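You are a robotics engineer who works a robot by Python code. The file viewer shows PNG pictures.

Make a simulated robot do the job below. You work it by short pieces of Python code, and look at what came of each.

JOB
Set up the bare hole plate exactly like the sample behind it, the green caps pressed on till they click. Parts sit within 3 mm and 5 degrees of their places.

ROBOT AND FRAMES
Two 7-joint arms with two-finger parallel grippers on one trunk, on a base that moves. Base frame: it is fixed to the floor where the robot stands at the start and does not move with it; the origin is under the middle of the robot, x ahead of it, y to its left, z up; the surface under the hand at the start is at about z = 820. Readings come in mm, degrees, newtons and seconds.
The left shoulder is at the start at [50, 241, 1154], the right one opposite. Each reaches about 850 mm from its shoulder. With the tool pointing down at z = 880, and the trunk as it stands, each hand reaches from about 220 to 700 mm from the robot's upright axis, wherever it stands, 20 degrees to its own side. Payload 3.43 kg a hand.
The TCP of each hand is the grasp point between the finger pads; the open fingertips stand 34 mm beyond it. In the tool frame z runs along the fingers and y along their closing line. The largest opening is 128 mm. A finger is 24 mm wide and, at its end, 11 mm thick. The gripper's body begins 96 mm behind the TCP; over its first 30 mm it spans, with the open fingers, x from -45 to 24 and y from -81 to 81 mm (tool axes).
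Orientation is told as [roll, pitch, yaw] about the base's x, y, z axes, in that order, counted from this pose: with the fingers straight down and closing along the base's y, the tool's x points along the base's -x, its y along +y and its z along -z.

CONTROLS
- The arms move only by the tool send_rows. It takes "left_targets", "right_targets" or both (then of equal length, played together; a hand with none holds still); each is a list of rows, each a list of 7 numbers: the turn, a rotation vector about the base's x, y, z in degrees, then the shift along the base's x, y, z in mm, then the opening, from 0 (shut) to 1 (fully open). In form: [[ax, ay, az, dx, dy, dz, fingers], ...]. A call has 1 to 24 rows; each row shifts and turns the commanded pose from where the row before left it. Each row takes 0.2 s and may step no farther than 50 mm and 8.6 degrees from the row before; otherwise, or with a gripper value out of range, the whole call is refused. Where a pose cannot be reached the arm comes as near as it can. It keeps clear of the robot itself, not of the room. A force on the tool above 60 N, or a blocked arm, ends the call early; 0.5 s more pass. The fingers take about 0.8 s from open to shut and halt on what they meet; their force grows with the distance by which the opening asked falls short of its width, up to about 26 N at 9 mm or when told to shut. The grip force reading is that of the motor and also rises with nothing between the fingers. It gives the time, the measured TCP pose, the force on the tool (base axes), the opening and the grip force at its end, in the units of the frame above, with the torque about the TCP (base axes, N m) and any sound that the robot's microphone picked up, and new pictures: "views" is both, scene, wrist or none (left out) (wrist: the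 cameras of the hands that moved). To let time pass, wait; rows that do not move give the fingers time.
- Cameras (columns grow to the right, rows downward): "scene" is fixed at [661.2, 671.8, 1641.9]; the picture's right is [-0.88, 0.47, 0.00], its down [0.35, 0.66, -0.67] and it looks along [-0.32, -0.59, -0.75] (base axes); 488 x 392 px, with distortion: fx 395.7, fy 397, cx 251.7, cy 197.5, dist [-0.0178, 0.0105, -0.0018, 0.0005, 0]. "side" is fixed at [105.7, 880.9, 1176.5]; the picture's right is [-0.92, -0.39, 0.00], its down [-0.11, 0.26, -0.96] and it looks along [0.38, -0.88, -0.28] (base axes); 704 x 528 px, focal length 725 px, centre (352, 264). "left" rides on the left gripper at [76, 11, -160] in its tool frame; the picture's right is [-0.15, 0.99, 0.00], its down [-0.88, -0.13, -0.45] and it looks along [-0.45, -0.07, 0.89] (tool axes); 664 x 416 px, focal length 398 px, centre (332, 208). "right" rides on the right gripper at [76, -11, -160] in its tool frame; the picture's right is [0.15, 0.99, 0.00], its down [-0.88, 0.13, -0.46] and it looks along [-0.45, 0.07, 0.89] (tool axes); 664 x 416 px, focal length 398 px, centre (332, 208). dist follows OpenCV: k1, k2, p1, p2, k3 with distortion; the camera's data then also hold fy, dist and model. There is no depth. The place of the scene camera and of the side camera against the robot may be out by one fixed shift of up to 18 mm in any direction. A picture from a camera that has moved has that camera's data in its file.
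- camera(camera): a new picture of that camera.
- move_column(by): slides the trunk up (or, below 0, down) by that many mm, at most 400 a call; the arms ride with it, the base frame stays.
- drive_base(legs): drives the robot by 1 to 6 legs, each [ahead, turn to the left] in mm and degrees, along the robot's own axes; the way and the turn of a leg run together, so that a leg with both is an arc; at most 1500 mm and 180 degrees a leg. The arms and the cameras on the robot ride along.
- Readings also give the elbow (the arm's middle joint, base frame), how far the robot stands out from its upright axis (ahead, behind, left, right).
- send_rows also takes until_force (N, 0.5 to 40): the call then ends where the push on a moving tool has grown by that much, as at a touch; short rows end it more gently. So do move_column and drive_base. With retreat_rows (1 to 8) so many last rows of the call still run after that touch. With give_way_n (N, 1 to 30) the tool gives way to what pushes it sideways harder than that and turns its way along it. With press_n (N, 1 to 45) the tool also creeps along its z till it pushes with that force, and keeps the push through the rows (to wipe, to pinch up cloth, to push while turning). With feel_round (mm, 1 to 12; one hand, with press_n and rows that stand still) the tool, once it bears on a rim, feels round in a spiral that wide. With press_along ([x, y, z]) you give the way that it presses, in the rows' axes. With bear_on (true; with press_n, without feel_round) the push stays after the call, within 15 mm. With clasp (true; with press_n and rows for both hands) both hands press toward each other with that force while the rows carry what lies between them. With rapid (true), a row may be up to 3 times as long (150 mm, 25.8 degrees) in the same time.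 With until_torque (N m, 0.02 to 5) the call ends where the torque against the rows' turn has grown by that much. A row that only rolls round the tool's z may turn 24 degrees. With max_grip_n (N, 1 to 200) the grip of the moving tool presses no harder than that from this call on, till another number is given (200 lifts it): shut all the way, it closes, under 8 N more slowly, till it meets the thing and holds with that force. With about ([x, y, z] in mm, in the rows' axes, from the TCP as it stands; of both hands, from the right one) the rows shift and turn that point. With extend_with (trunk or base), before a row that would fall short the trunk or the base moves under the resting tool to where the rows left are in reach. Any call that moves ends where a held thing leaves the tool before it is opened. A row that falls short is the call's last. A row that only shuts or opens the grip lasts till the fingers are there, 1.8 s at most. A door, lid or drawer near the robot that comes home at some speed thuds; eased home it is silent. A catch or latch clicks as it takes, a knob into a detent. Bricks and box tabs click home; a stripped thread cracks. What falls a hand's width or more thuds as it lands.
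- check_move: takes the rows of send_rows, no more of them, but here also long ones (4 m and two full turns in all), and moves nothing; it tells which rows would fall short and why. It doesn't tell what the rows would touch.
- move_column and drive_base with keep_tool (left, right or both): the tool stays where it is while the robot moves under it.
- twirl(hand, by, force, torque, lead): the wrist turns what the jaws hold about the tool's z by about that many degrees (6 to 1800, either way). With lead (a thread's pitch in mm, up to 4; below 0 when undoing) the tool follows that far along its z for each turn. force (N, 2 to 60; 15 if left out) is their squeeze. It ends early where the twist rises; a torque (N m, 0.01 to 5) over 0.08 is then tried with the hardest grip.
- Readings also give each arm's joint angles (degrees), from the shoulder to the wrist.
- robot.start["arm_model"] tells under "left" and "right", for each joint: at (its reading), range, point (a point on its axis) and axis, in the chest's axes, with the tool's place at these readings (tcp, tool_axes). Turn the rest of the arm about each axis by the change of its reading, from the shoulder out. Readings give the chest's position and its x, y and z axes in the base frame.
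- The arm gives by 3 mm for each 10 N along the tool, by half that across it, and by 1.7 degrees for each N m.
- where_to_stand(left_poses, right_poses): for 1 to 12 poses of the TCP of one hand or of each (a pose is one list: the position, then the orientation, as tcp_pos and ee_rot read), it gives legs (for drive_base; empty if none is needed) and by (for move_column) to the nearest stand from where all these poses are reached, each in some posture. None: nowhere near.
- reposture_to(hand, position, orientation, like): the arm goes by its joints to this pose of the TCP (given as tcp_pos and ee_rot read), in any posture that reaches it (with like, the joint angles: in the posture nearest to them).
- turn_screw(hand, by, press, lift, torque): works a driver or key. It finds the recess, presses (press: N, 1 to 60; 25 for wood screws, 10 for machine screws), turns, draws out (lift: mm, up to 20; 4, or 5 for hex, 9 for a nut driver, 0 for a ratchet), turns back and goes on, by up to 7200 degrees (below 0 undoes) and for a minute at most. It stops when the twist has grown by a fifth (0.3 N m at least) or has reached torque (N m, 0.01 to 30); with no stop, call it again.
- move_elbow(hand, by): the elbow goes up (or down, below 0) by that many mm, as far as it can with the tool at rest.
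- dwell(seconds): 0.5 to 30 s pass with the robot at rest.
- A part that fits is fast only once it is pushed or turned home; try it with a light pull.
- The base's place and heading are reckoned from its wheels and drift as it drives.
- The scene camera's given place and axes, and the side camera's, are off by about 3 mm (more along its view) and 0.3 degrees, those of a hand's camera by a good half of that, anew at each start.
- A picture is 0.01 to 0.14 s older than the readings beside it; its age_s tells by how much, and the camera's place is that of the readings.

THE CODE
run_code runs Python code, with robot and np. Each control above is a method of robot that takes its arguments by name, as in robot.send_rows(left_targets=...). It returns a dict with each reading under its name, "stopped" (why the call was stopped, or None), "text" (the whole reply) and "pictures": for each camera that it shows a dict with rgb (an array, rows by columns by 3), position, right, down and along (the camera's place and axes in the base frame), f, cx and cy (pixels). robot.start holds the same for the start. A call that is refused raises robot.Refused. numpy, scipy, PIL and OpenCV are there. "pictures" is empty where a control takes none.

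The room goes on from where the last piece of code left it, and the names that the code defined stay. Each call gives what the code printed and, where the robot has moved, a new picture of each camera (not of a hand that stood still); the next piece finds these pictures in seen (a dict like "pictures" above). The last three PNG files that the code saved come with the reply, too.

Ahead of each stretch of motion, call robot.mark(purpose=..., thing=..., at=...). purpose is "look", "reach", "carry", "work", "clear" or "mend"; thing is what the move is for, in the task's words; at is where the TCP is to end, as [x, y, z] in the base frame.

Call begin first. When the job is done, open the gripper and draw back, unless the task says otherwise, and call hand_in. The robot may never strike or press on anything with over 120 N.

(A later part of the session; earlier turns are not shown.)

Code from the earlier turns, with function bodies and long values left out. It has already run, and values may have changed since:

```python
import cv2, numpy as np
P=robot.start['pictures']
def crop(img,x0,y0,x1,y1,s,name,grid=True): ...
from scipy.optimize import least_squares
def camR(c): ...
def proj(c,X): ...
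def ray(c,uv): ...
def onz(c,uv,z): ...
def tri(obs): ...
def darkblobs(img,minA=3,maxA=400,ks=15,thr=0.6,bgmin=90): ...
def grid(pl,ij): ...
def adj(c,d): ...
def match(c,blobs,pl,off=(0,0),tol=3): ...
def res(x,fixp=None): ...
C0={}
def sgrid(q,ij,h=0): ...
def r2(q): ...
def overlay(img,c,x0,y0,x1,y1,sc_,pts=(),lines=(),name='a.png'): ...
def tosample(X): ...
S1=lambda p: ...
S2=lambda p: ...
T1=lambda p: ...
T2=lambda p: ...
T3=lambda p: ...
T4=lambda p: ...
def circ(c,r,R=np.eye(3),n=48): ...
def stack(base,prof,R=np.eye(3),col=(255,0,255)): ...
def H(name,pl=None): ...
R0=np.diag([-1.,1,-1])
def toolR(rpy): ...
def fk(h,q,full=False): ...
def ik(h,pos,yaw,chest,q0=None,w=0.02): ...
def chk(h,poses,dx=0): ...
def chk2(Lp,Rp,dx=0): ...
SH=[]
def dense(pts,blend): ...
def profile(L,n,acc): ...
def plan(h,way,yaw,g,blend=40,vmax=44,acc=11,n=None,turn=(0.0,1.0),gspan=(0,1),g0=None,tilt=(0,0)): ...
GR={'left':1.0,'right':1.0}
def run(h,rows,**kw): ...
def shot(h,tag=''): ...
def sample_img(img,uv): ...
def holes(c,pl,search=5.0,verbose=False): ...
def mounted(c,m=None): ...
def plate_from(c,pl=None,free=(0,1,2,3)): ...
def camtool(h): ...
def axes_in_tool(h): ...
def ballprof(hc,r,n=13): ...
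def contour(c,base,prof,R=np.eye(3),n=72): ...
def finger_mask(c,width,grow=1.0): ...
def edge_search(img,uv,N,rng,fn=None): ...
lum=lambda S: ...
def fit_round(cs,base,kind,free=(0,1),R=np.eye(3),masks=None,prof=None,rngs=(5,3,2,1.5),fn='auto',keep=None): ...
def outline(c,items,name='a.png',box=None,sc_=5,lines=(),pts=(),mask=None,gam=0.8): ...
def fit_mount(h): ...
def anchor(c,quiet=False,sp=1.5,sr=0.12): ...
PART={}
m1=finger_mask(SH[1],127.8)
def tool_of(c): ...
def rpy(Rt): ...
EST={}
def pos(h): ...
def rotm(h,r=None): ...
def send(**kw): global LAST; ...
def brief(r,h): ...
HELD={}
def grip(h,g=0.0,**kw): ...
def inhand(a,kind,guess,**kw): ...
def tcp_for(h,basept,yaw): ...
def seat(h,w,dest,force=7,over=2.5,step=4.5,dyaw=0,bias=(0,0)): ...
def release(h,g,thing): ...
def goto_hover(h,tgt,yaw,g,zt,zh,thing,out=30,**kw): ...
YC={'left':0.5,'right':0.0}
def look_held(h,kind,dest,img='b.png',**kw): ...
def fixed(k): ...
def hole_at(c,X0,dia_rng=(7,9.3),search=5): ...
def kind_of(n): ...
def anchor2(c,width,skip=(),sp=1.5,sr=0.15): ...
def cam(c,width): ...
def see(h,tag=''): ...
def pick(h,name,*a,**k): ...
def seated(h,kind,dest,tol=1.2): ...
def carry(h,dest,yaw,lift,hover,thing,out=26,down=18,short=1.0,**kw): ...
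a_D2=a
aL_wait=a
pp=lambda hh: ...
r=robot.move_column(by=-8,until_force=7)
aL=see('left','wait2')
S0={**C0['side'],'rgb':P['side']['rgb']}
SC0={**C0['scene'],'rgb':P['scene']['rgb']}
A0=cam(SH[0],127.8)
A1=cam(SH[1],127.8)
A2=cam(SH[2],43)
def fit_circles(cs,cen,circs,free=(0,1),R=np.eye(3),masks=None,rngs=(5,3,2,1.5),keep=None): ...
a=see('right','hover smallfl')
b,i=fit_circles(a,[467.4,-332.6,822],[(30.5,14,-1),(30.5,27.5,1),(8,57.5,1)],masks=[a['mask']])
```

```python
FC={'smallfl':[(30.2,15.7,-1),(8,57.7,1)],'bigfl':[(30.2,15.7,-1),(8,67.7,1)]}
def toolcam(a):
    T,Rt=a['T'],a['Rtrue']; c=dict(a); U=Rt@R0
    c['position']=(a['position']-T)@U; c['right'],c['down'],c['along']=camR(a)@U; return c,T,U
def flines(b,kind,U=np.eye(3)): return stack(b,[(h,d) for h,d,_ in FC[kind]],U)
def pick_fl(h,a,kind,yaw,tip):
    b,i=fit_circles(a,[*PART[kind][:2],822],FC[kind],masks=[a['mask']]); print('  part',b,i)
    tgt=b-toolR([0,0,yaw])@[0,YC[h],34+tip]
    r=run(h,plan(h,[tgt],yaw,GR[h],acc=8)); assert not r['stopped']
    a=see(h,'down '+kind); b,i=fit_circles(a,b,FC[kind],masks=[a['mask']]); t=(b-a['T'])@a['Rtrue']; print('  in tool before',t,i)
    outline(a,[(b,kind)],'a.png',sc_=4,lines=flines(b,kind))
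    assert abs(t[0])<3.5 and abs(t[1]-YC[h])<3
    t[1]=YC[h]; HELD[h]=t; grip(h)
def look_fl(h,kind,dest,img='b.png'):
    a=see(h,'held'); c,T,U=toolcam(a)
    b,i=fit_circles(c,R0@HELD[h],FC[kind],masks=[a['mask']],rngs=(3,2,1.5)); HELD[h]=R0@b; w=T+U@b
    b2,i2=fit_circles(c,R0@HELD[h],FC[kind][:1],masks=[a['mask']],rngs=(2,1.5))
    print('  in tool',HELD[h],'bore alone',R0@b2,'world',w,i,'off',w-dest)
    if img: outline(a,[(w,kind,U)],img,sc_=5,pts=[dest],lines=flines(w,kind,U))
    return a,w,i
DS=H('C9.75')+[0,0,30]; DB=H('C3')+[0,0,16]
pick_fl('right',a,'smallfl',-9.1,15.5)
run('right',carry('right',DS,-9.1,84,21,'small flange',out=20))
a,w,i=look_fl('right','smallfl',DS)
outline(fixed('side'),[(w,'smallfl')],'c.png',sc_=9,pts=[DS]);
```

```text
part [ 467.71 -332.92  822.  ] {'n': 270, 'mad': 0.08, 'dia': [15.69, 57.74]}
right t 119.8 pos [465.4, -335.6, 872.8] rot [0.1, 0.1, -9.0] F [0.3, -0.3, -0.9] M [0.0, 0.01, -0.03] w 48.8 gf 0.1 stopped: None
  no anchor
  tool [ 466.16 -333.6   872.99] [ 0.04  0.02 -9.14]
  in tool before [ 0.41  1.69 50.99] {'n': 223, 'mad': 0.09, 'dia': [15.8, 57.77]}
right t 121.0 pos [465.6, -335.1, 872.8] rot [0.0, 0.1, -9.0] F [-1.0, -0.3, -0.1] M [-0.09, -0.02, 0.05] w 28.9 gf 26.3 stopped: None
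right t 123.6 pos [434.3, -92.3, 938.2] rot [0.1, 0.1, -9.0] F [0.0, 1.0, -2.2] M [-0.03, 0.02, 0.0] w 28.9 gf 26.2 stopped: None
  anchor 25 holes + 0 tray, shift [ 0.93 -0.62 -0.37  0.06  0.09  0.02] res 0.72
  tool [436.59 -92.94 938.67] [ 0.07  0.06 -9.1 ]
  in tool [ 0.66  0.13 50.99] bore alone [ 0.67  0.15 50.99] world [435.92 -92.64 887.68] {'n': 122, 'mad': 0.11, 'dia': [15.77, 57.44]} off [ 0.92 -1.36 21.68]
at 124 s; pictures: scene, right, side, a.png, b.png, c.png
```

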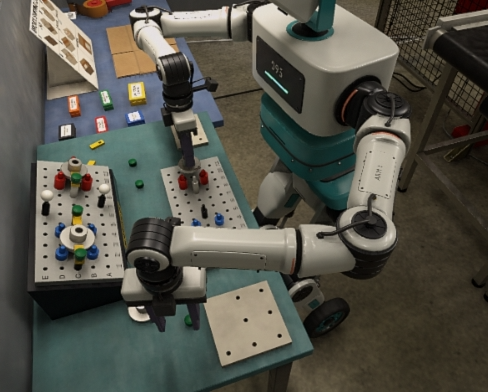

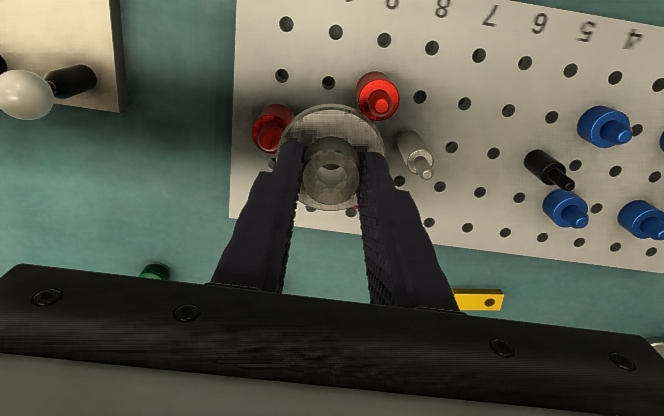

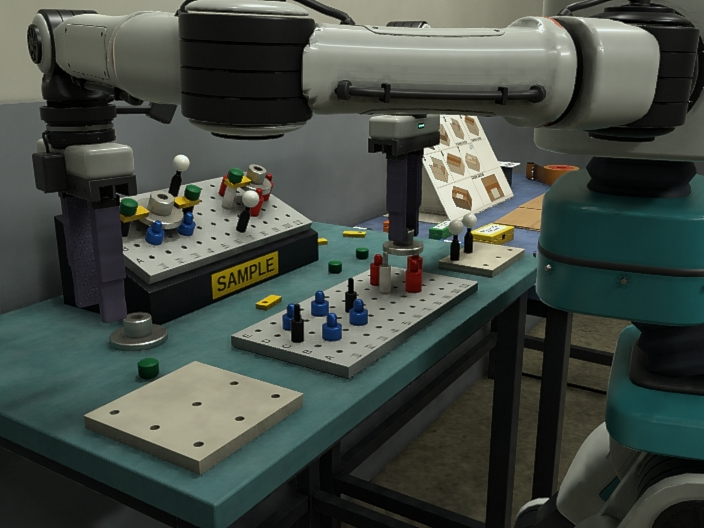

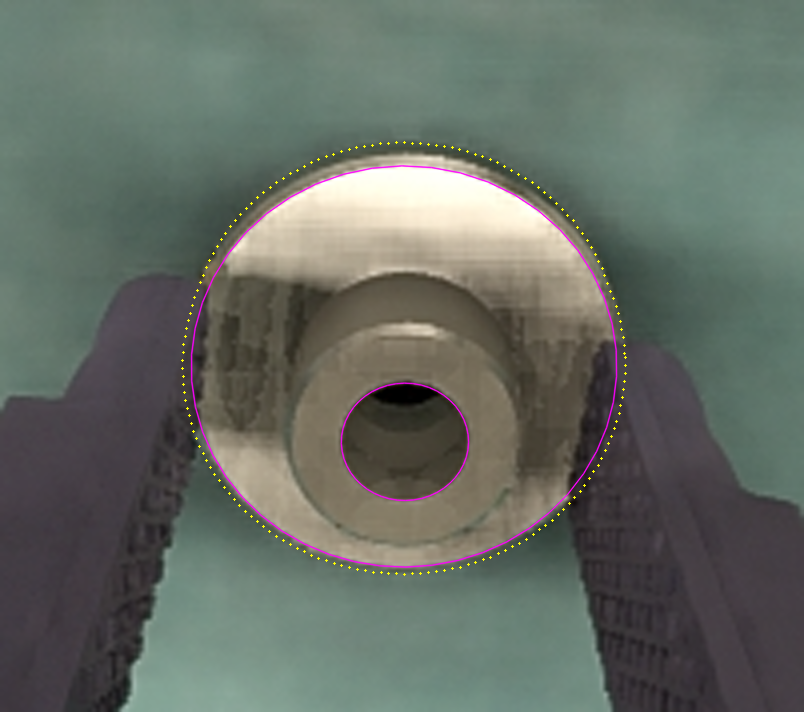

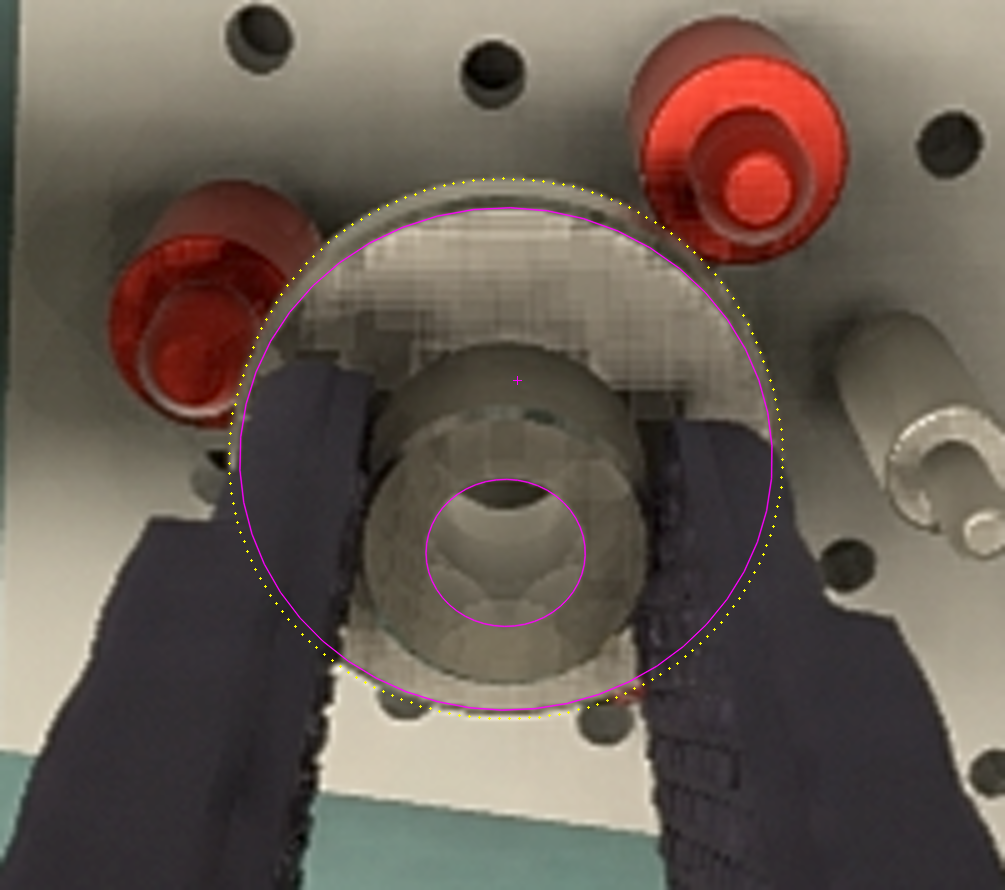

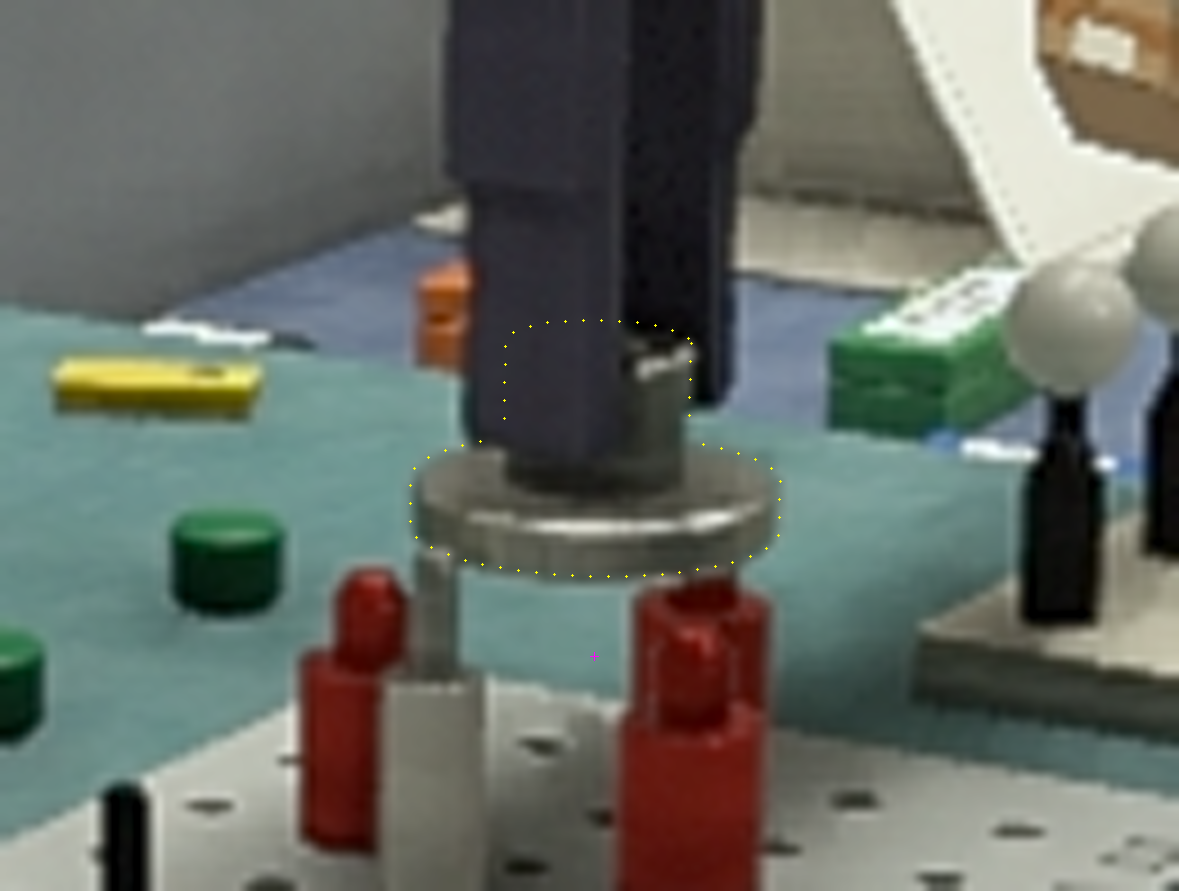

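```python
seat('right',w,DS,over=2.0,bias=(-0.1,-0.1))
a,w,i=look_fl('right','smallfl',DS)
outline(fixed('side'),[(DS,'smallfl')],'c.png',sc_=9);
```

```text
correct [ -1.02   1.26 -21.68] dyaw 0
right t 125.6 pos [435.0, -92.0, 919.9] rot [0.1, 0.1, -9.0] F [-0.5, -0.2, -1.9] M [-0.02, 0.0, -0.02] w 28.9 gf 26.5 stopped: stopped in row 6 (right hand): the force on the tool changed by as much as was asked; the commanded pose now lies on the row's line, as far along as the tool got
    stopped in row 6 (right hand): the force on the tool changed by as much as was asked; the commanded pose now lies on the row's line, as far along as the tool got
  anchor 22 holes + 0 tray, shift [ 1.5   0.29 -1.02 -0.09 -0.04  0.07] res 0.34
  tool [436.56 -91.87 918.87] [ 0.07  0.02 -9.04]
  in tool [ 0.64  0.17 50.99] bore alone [ 0.64  0.13 50.99] world [435.94 -91.53 867.89] {'n': 107, 'mad': 0.12, 'dia': [15.74, 57.46]} off [ 0.94 -0.24  1.89]
at 126 s; pictures: scene, right, side, b.png, c.png
```

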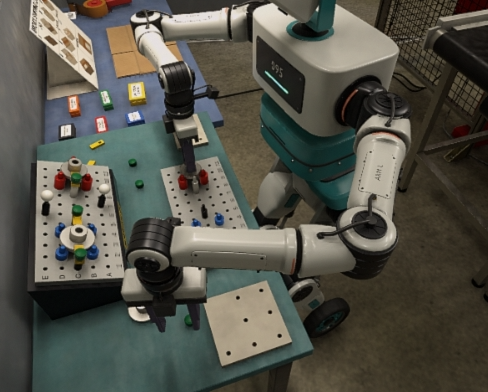

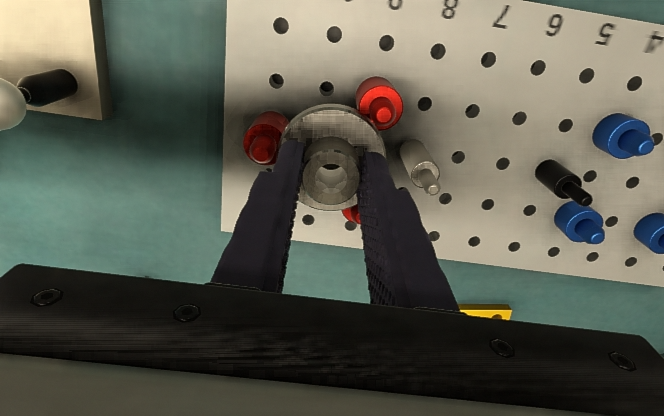

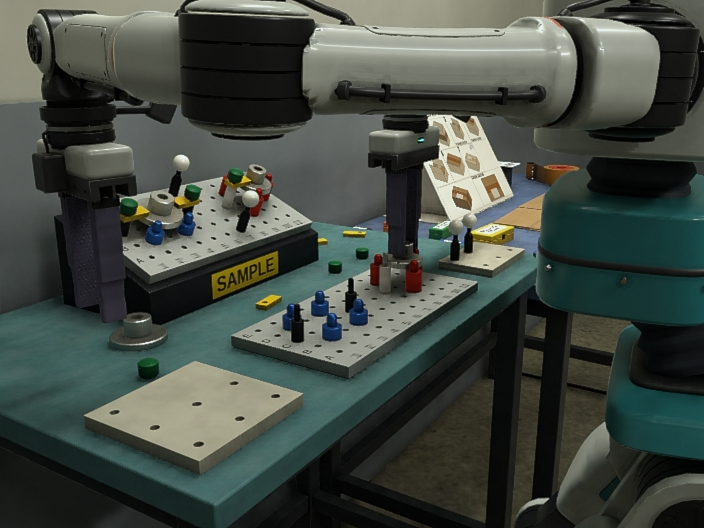

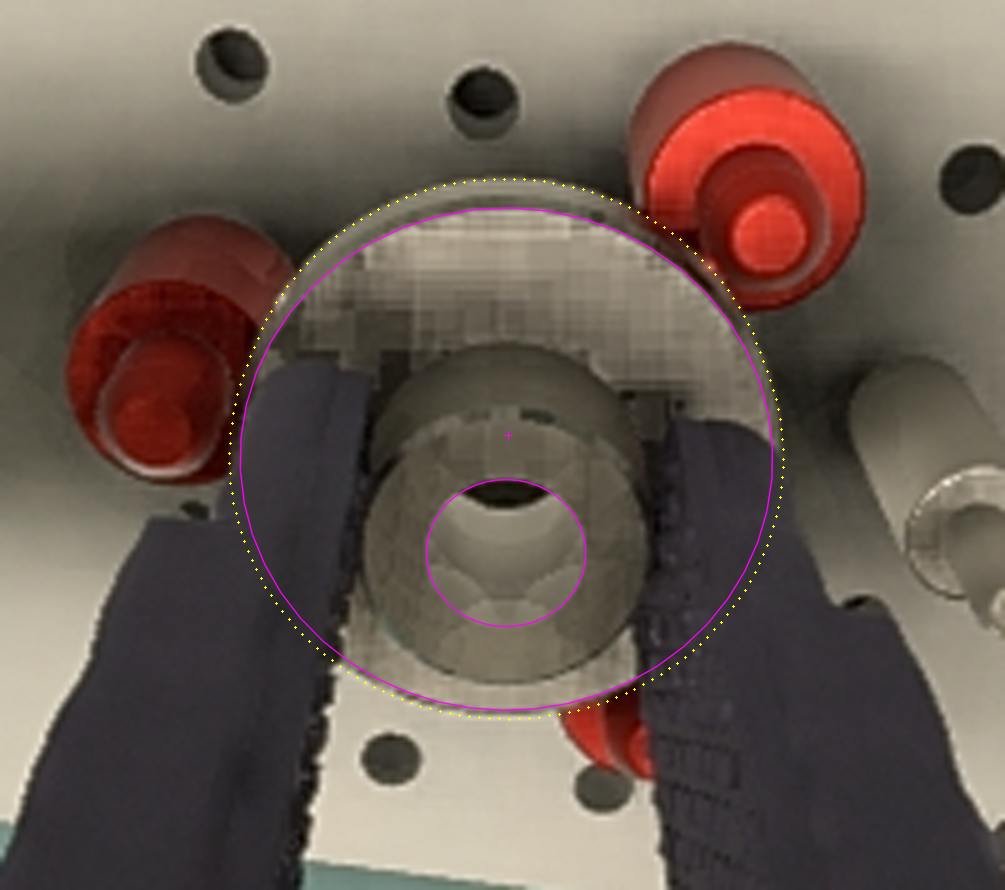

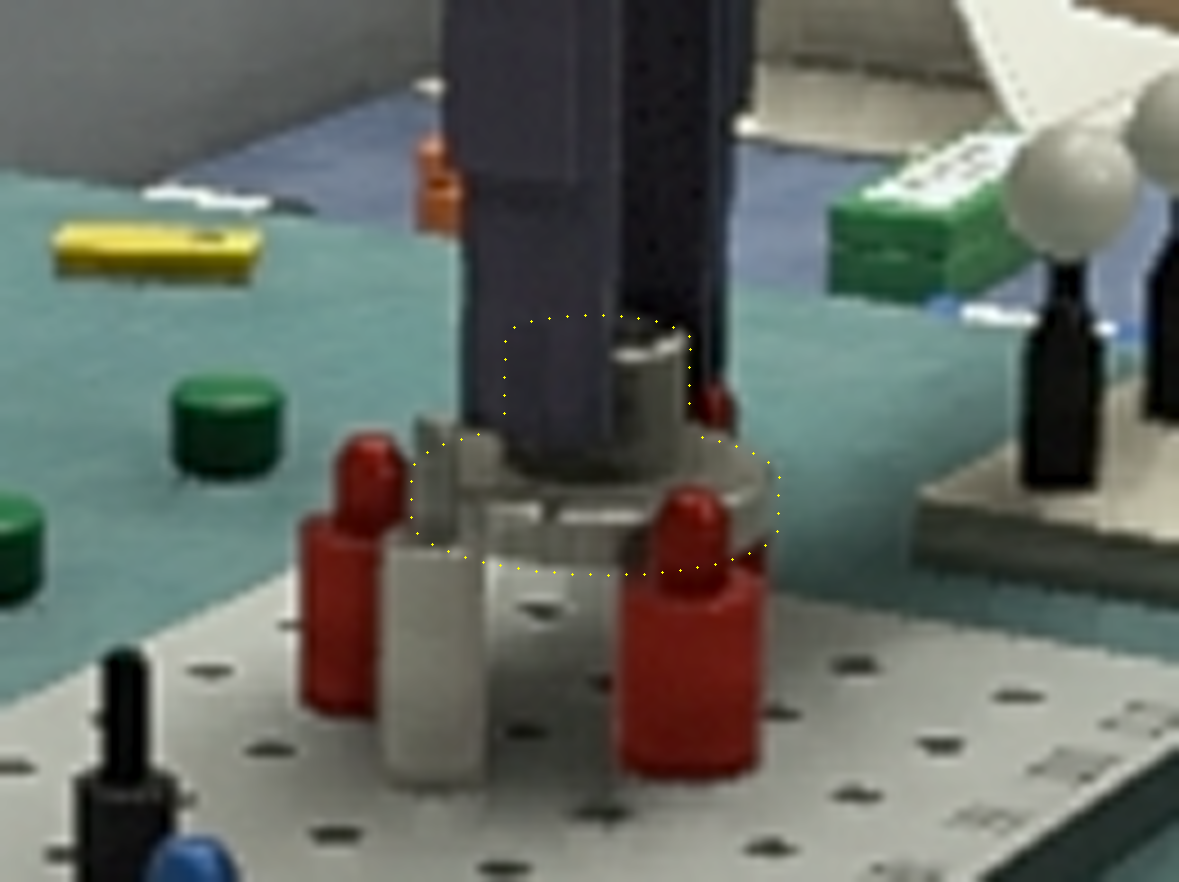

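```python
SD=dict(back=10.0,front=32.0,wid=18.0,hole=9.0,th=7.0)
yel=lambda S:0.8*S[...,0]+0.3*S[...,1]-0.3*S[...,2]
def strap_pts(D,n=1.0):
    Ps=[];Ns=[];K=[]
    for k,(x,nx) in enumerate(((-D['back'],-1),(D['front'],1))):
        for y in np.arange(-D['wid']/2+1.5,D['wid']/2-1.4,0.6): Ps.append([x,y]);Ns.append([nx,0]);K.append(k)
    for s in(-1,1):
        for x in np.arange(-D['back']+1.5,D['front']-1.4,0.6): Ps.append([x,s*D['wid']/2]);Ns.append([0,s]);K.append(2)
    for t in np.linspace(0,2*np.pi,48,endpoint=False): u=np.array([np.cos(t),np.sin(t)]); Ps.append(u*D['hole']/2);Ns.append(-u);K.append(3)
    return np.array(Ps),np.array(Ns,float),np.array(K)
def sw(q,L):
    a=np.radians(q[3]); return np.c_[q[0]+L[:,0]*np.cos(a)-L[:,1]*np.sin(a),q[1]+L[:,0]*np.sin(a)+L[:,1]*np.cos(a),np.full(len(L),q[2])]
def fit_strap(cs,q,free=(0,1,3),masks=None,rngs=(5,3,2,1.5),dims=False):
    """q = hole x, y, top z, direction of the long end"""
    cs=cs if isinstance(cs,list) else [cs]; q=np.array(q,float); free=list(free); L,Nn,K=strap_pts(SD); gr=np.zeros(4)
    for rng in rngs:
        D=[]
        for n,c in enumerate(cs):
            Lg=L+Nn*gr[K][:,None]; uv=proj(c,sw(q,Lg)); T=proj(c,sw(q,Lg+0.1*np.c_[-Nn[:,1],Nn[:,0]]))-uv
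            N=np.c_[T[:,1],-T[:,0]]; N/=np.linalg.norm(N,axis=1)[:,None]; N*=np.sign(((proj(c,sw(q,Lg+0.1*Nn))-uv)*N).sum(1))[:,None]
            Hh,W=c['rgb'].shape[:2]; ok=(uv[:,0]>3)&(uv[:,0]<W-3)&(uv[:,1]>3)&(uv[:,1]<Hh-3)
            if masks is not None and masks[n] is not None:
                z=np.clip(uv.astype(int),0,[W-1,Hh-1]); ok&=~masks[n][z[:,1],z[:,0]]
            off,good,b=edge_search(c['rgb'],uv[ok],N[ok],rng,yel); idx=np.nonzero(ok)[0][good]
            D.append((c,idx,N[idx],uv[idx]+off[good,None]*N[idx]))
        nf=len(free)
        def f(x):
            p=q.copy(); p[free]=x[:nf]; g=x[nf:] if dims else np.array([x[nf],x[nf],x[nf],x[nf+1]])
            return np.concatenate([((proj(c,sw(p,L[i]+Nn[i]*g[K[i]][:,None]))-t)*N).sum(1) for c,i,N,t in D]+[x[nf:]*(0.01 if dims else 1.0)])
        s=least_squares(f,np.r_[q[free],np.zeros(4 if dims else 2)],loss='cauchy',f_scale=0.4); q[free]=s.x[:nf]
        gr=s.x[nf:] if dims else np.array([s.x[nf]]*3+[s.x[nf+1]])
    return q,dict(n=len(s.fun),mad=round(float(np.median(abs(s.fun))),2),grow=np.round(gr,2).tolist())
def slines(q,bottom=True,tf=lambda X:X):
    D=SD; L=np.array([[-D['back'],-D['wid']/2],[D['front'],-D['wid']/2],[D['front'],D['wid']/2],[-D['back'],D['wid']/2],[-D['back'],-D['wid']/2]])
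    out=[(tf(sw(q,L)),(255,0,255)),(tf(circ(q[:3],D['hole']/2)),(255,0,255))]
    if bottom: out.append((tf(sw(q,L)-[0,0,D['th']]),(0,255,255)))
    return out
def sbox(c,X,m=55):
    u,v=proj(c,X)[0]; return (max(0,int(u-m*1.2)),max(0,int(v-m)),int(u+m*1.2),int(v+m))
q,i=fit_strap([a_D2,A0,A1,S0,SC0],[592.3,43.5,829,-91],free=(0,1,2,3),dims=True,rngs=(3,2,1.5)); print(q,i)
ST={'s1':q}
SD['back']+=i['grow'][0]; SD['front']+=i['grow'][1]; SD['wid']+=2*i['grow'][2]; SD['hole']-=2*i['grow'][3]; print(SD)
SD['th']=q[2]-822
outline(a_D2,[],'a.png',box=(135,240,235,300),sc_=12,lines=slines(q))
q2,i=fit_strap([A1],[684.4,-285.3,q[2],-130.7],rngs=(3,2,1.5)); print(q2,i); ST['s2']=q2
q3,i=fit_strap([SC0,S0],[626,-382,q[2],15],rngs=(2,1.5)); print(q3,i); ST['s3']=q3
outline(SC0,[],'b.png',box=(80,130,115,170),sc_=18,lines=slines(q3)+slines(q2));
```

```text
[592.35  43.66 827.79 -91.4 ] {'n': 1164, 'mad': 0.12, 'grow': [1.01, -0.06, 0.03, 0.16]}
{'back': 11.01, 'front': 31.94, 'wid': 18.06, 'hole': 8.68, 'th': 7.0}
[ 684.87 -285.66  827.79 -129.14] {'n': 236, 'mad': 0.03, 'grow': [0.16, 0.16, 0.16, 0.2]}
[ 625.55 -382.36  827.79   14.49] {'n': 452, 'mad': 0.15, 'grow': [0.64, 0.64, 0.64, 1.19]}
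at 126 s; pictures: a.png, b.png
```

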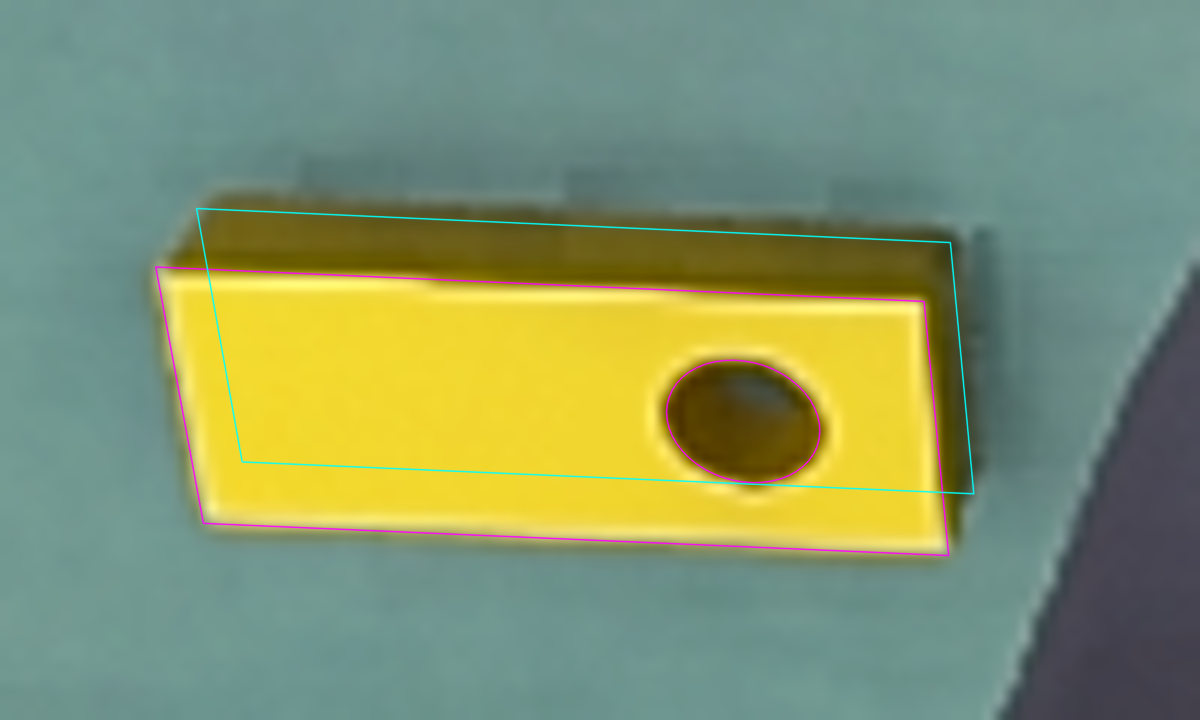

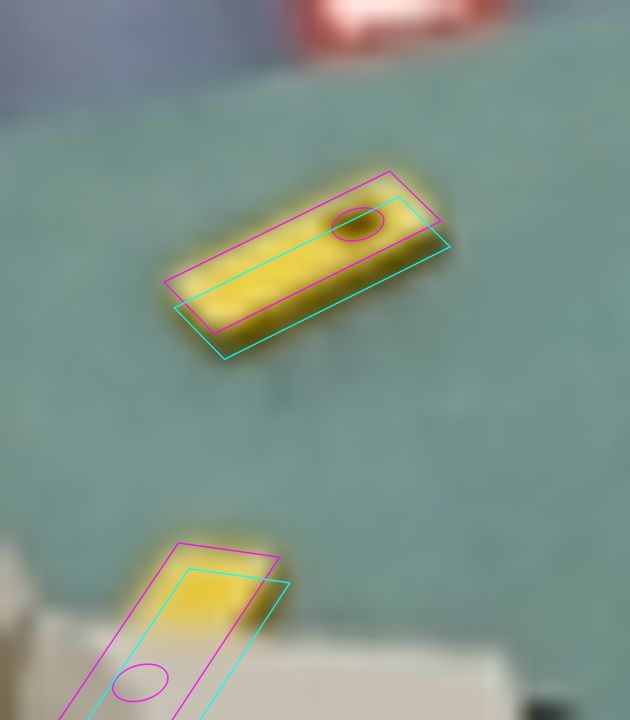

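```python
SD.update(th=7.0,hole=8.8); 
for k in ST: ST[k][2]=828.7
def strap_tcp(h,q,yaw,along=6.0,tip=1.5):
    u=np.array([np.cos(np.radians(q[3])),np.sin(np.radians(q[3])),0])
    return np.array([q[0],q[1],q[2]-7])+along*u-toolR([0,0,yaw])@[0,YC[h],34+tip]
def goto_hover(h,tgt,yaw,g,zt,zh,thing,out=30,**kw):
    p=pos(h); robot.mark(purpose='reach',thing=thing,at=list(np.round(tgt,1)))
    way=[[p[0],p[1],zt],[tgt[0],tgt[1],zt]]; bl=[(max(zt-p[2]-out,1),70)]
    if zh<zt-0.5: way.append([tgt[0],tgt[1],zh]); bl.append((70,zt-zh))
    rows=plan(h,way,yaw,g,blend=bl,turn=kw.pop('turn',(0.2,0.95)),gspan=(0.25,0.8),**kw)
    tx=robot.check_move(**{h+'_targets':rows})['text']; assert tx.startswith('every'),tx
    r=run(h,rows); assert not r['stopped']; return r
robot.mark(purpose='clear',thing='small flange',at=list(np.round(pos('right'),1)))
run('right',[[0,0,0,-0.5,0,-0.9,0.0],[0,0,0,0,0,0,0.34]])
q=ST['s2']; tg=strap_tcp('right',q,q[3])
goto_hover('right',tg,q[3],0.28,950,890,'yellow strap',out=22,turn=(0.1,1.0))
a=see('right','hover s2')
q,i=fit_strap(a,q,masks=[a['mask']]); print(q,i)
print(fit_strap(a,q,free=(0,1,2,3),masks=[a['mask']],rngs=(2,1.5)))
outline(a,[],'a.png',box=sbox(a,q[:3]),sc_=8,lines=slines(q));
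```

```text
right t 126.4 pos [433.6, -91.5, 917.6] rot [0.1, 0.1, -9.0] F [-0.7, 0.7, 0.2] M [0.02, -0.01, -0.04] w 42.9 gf 0.0 stopped: None
right t 131.0 pos [680.2, -288.5, 889.2] rot [-0.2, -0.1, -129.4] F [-0.3, -0.6, 0.1] M [0.04, 0.02, 0.03] w 35.8 gf 0.1 stopped: None
  no anchor
  tool [ 679.86 -288.74  887.79] [  -0.2    -0.02 -129.34]
[ 685.24 -284.4   828.7  -129.18] {'n': 236, 'mad': 0.09, 'grow': [-0.24, -0.24, -0.24, -0.11]}
(array([ 685.05, -284.72,  827.64, -129.18]), {'n': 236, 'mad': 0.08, 'grow': [-0.18, -0.18, -0.18, -0.13]})
at 131 s; pictures: scene, right, side, a.png
```

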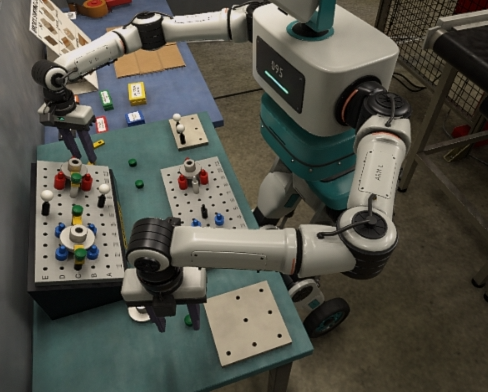

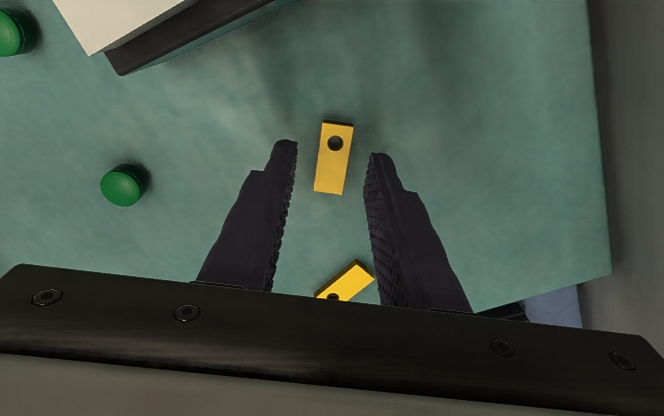

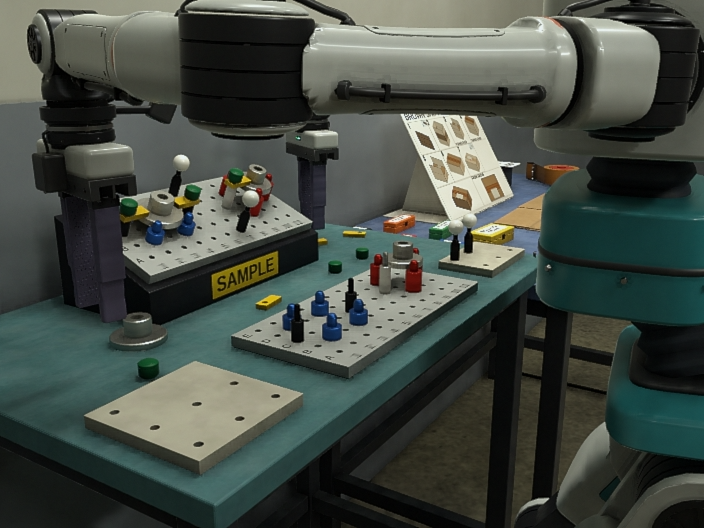

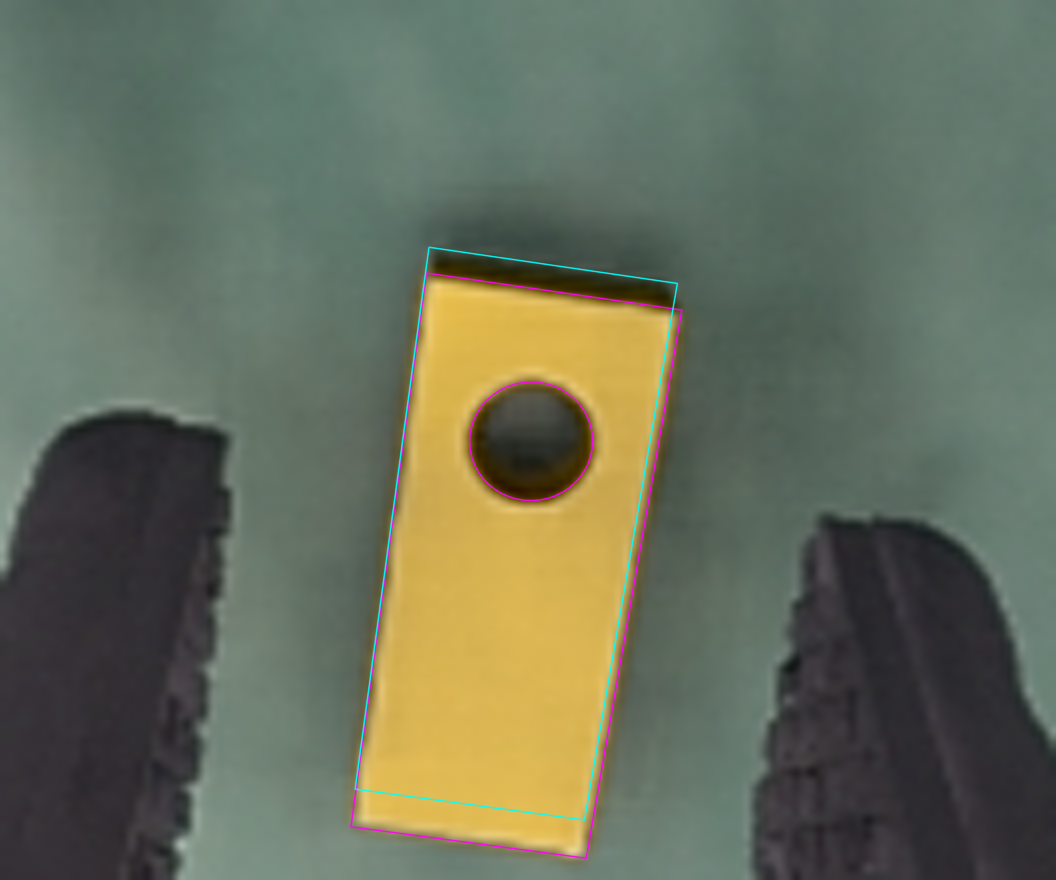

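```python
def down_soft(h,tgt,yaw,force=3):
    rows=plan(h,[tgt],yaw,GR[h],acc=3,vmax=5.5); return run(h,rows,until_force=force)
def strap_in_tool(a,guess,free=(0,1,3)):
    c,T,U=toolcam(a); q,i=fit_strap(c,guess,free=free,masks=[a['mask']],rngs=(4,3,2,1.5))
    yaw=np.degrees(np.arctan2(U[1,0],U[0,0])); w=np.r_[T+U@q[:3],q[3]+yaw]
    return q,w,i,(lambda X:T+X@U.T)
q[2]=828.3; tg=strap_tcp('right',q,q[3]); robot.mark(purpose='reach',thing='yellow strap',at=list(np.round(tg,1)))
down_soft('right',tg,q[3])
a=see('right','down s2'); q,i=fit_strap(a,q,free=(0,1,2,3),masks=[a['mask']]); print(q,i,'in tool',(q[:3]-a['T'])@a['Rtrue'])
outline(a,[],'a.png',box=sbox(a,q[:3],65),sc_=6,lines=slines(q));
```

```text
right t 132.9 pos [680.2, -289.3, 857.6] rot [-0.2, 0.0, -129.3] F [-0.1, 1.2, 0.1] M [0.01, -0.01, 0.0] w 35.8 gf 0.0 stopped: None
  no anchor
  tool [ 680.46 -290.49  857.55] [  -0.15    0.02 -129.15]
[ 685.62 -285.73  829.17 -129.12] {'n': 236, 'mad': 0.12, 'grow': [-0.26, -0.26, -0.26, -0.15]} in tool [ 6.94  1.07 28.38]
at 133 s; pictures: scene, right, side, a.png
```

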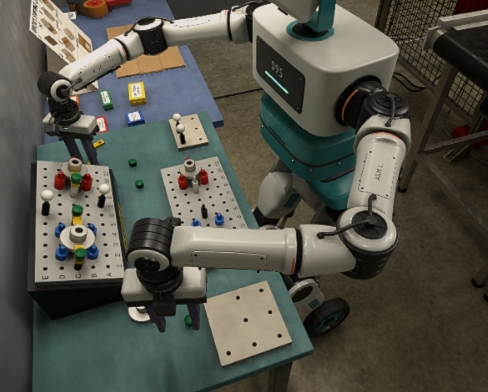

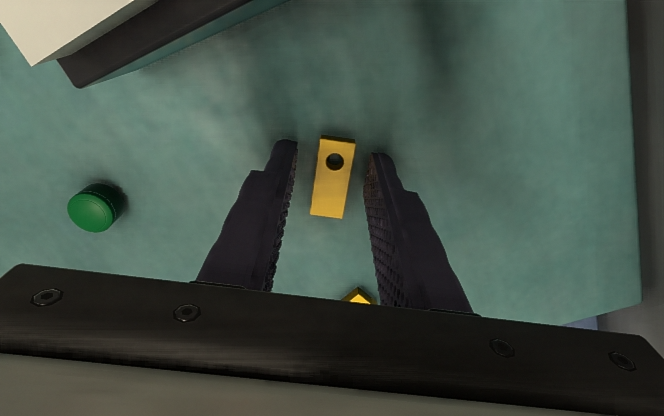

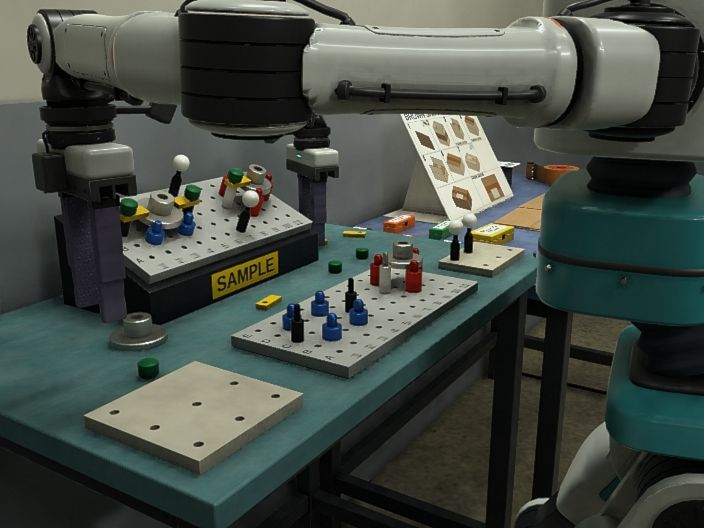

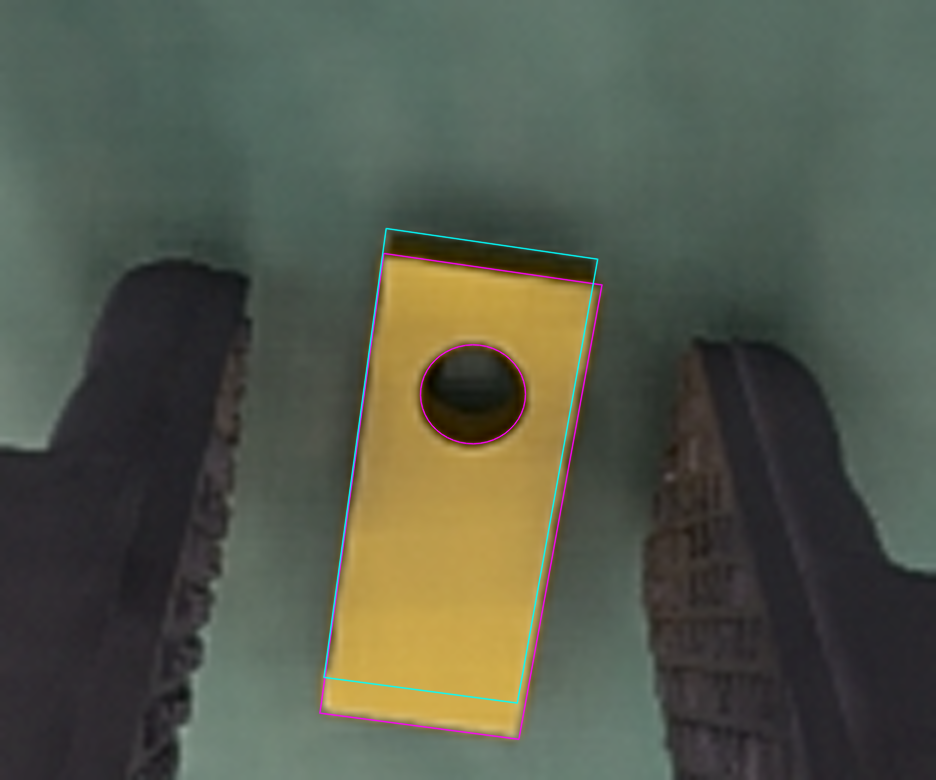

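```python
STUD={}
af=cam(SH[-3],28.9); print(SH[-3]['tag']); ag=cam(SH[-4],28.9)
b,i=fit_round([af,ag],H('C8'),'grey',masks=[finger_mask(af,28.9),finger_mask(ag,28.9)],rngs=(2,1.5)); print('C8',b-H('C8'),i); STUD['C8']=b
b,i=fit_round([af,ag],H('C5'),'black',rngs=(2,1.5)); print('C5',b-H('C5'),i); STUD['C5']=b
ts=(q[:3]-a['T'])@a['Rtrue']; ts[1]=YC['right']
grip('right')
a=see('right','grip s2'); qt,w,i,tf=strap_in_tool(a,np.r_[R0@ts,0.0]); print(qt,w,i)
HELD['right']=R0@qt[:3]
D8=STUD['C8']+[0,0,39+7]
rows=carry('right',D8,-99.1-qt[3],95,25,'yellow strap',out=20,down=14,short=0.7)
run('right',rows)
a=see('right','hover C8'); qt,w,i,tf=strap_in_tool(a,qt); print(qt,w,i,'off',w[:3]-D8)
outline(a,[(STUD['C8'],'grey')],'a.png',box=sbox(a,w[:3],65),sc_=7,lines=slines(qt,tf=tf)+stack(STUD['C8'],[(59,6)],col=(0,255,0)))
s=fixed('side'); outline(s,[(STUD['C8'],'grey')],'b.png',sc_=9,lines=slines(qt,tf=tf));
```

```text
anchor 22 holes + 0 tray, shift [ 1.5   0.29 -1.02 -0.09 -0.04  0.07] res 0.34
held
  anchor 25 holes + 0 tray, shift [ 0.93 -0.62 -0.37  0.06  0.09  0.02] res 0.72
C8 [-0.1  -0.56  0.  ] {'n': 244, 'mad': 0.32, 'grow': -0.03}
C5 [0.58 0.6  0.  ] {'n': 294, 'mad': 0.11, 'grow': -0.01}
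right t 133.9 pos [680.2, -289.0, 857.7] rot [0.1, 0.1, -129.3] F [1.1, 0.2, 0.3] M [0.03, 0.01, 0.01] w 17.7 gf 26.1 stopped: None
  no anchor
  tool [ 680.52 -288.41  858.04] [   0.13    0.06 -129.25]
[ -6.79   0.03 -28.38  -0.06] [ 684.91 -283.18  829.67 -129.31] {'n': 111, 'mad': 0.15, 'grow': [-0.19, -0.19, -0.19, -0.17]}
right t 137.1 pos [442.5, -48.6, 934.3] rot [-0.2, 0.0, -99.1] F [-0.5, 0.0, -1.1] M [-0.03, 0.02, 0.02] w 17.7 gf 25.9 stopped: None
  anchor 16 holes + 0 tray, shift [ 0.54 -2.21  0.04  0.02  0.   -0.03] res 0.66
  tool [442.93 -50.   933.79] [ -0.2   -0.07 -99.07]
[ -6.68   0.01 -28.38   0.21] [443.89 -43.43 905.4  -98.86] {'n': 75, 'mad': 0.35, 'grow': [-0.18, -0.18, -0.18, -0.17]} off [ 0.68 -3.43 23.4 ]
at 137 s; pictures: scene, right, side, a.png, b.png
```

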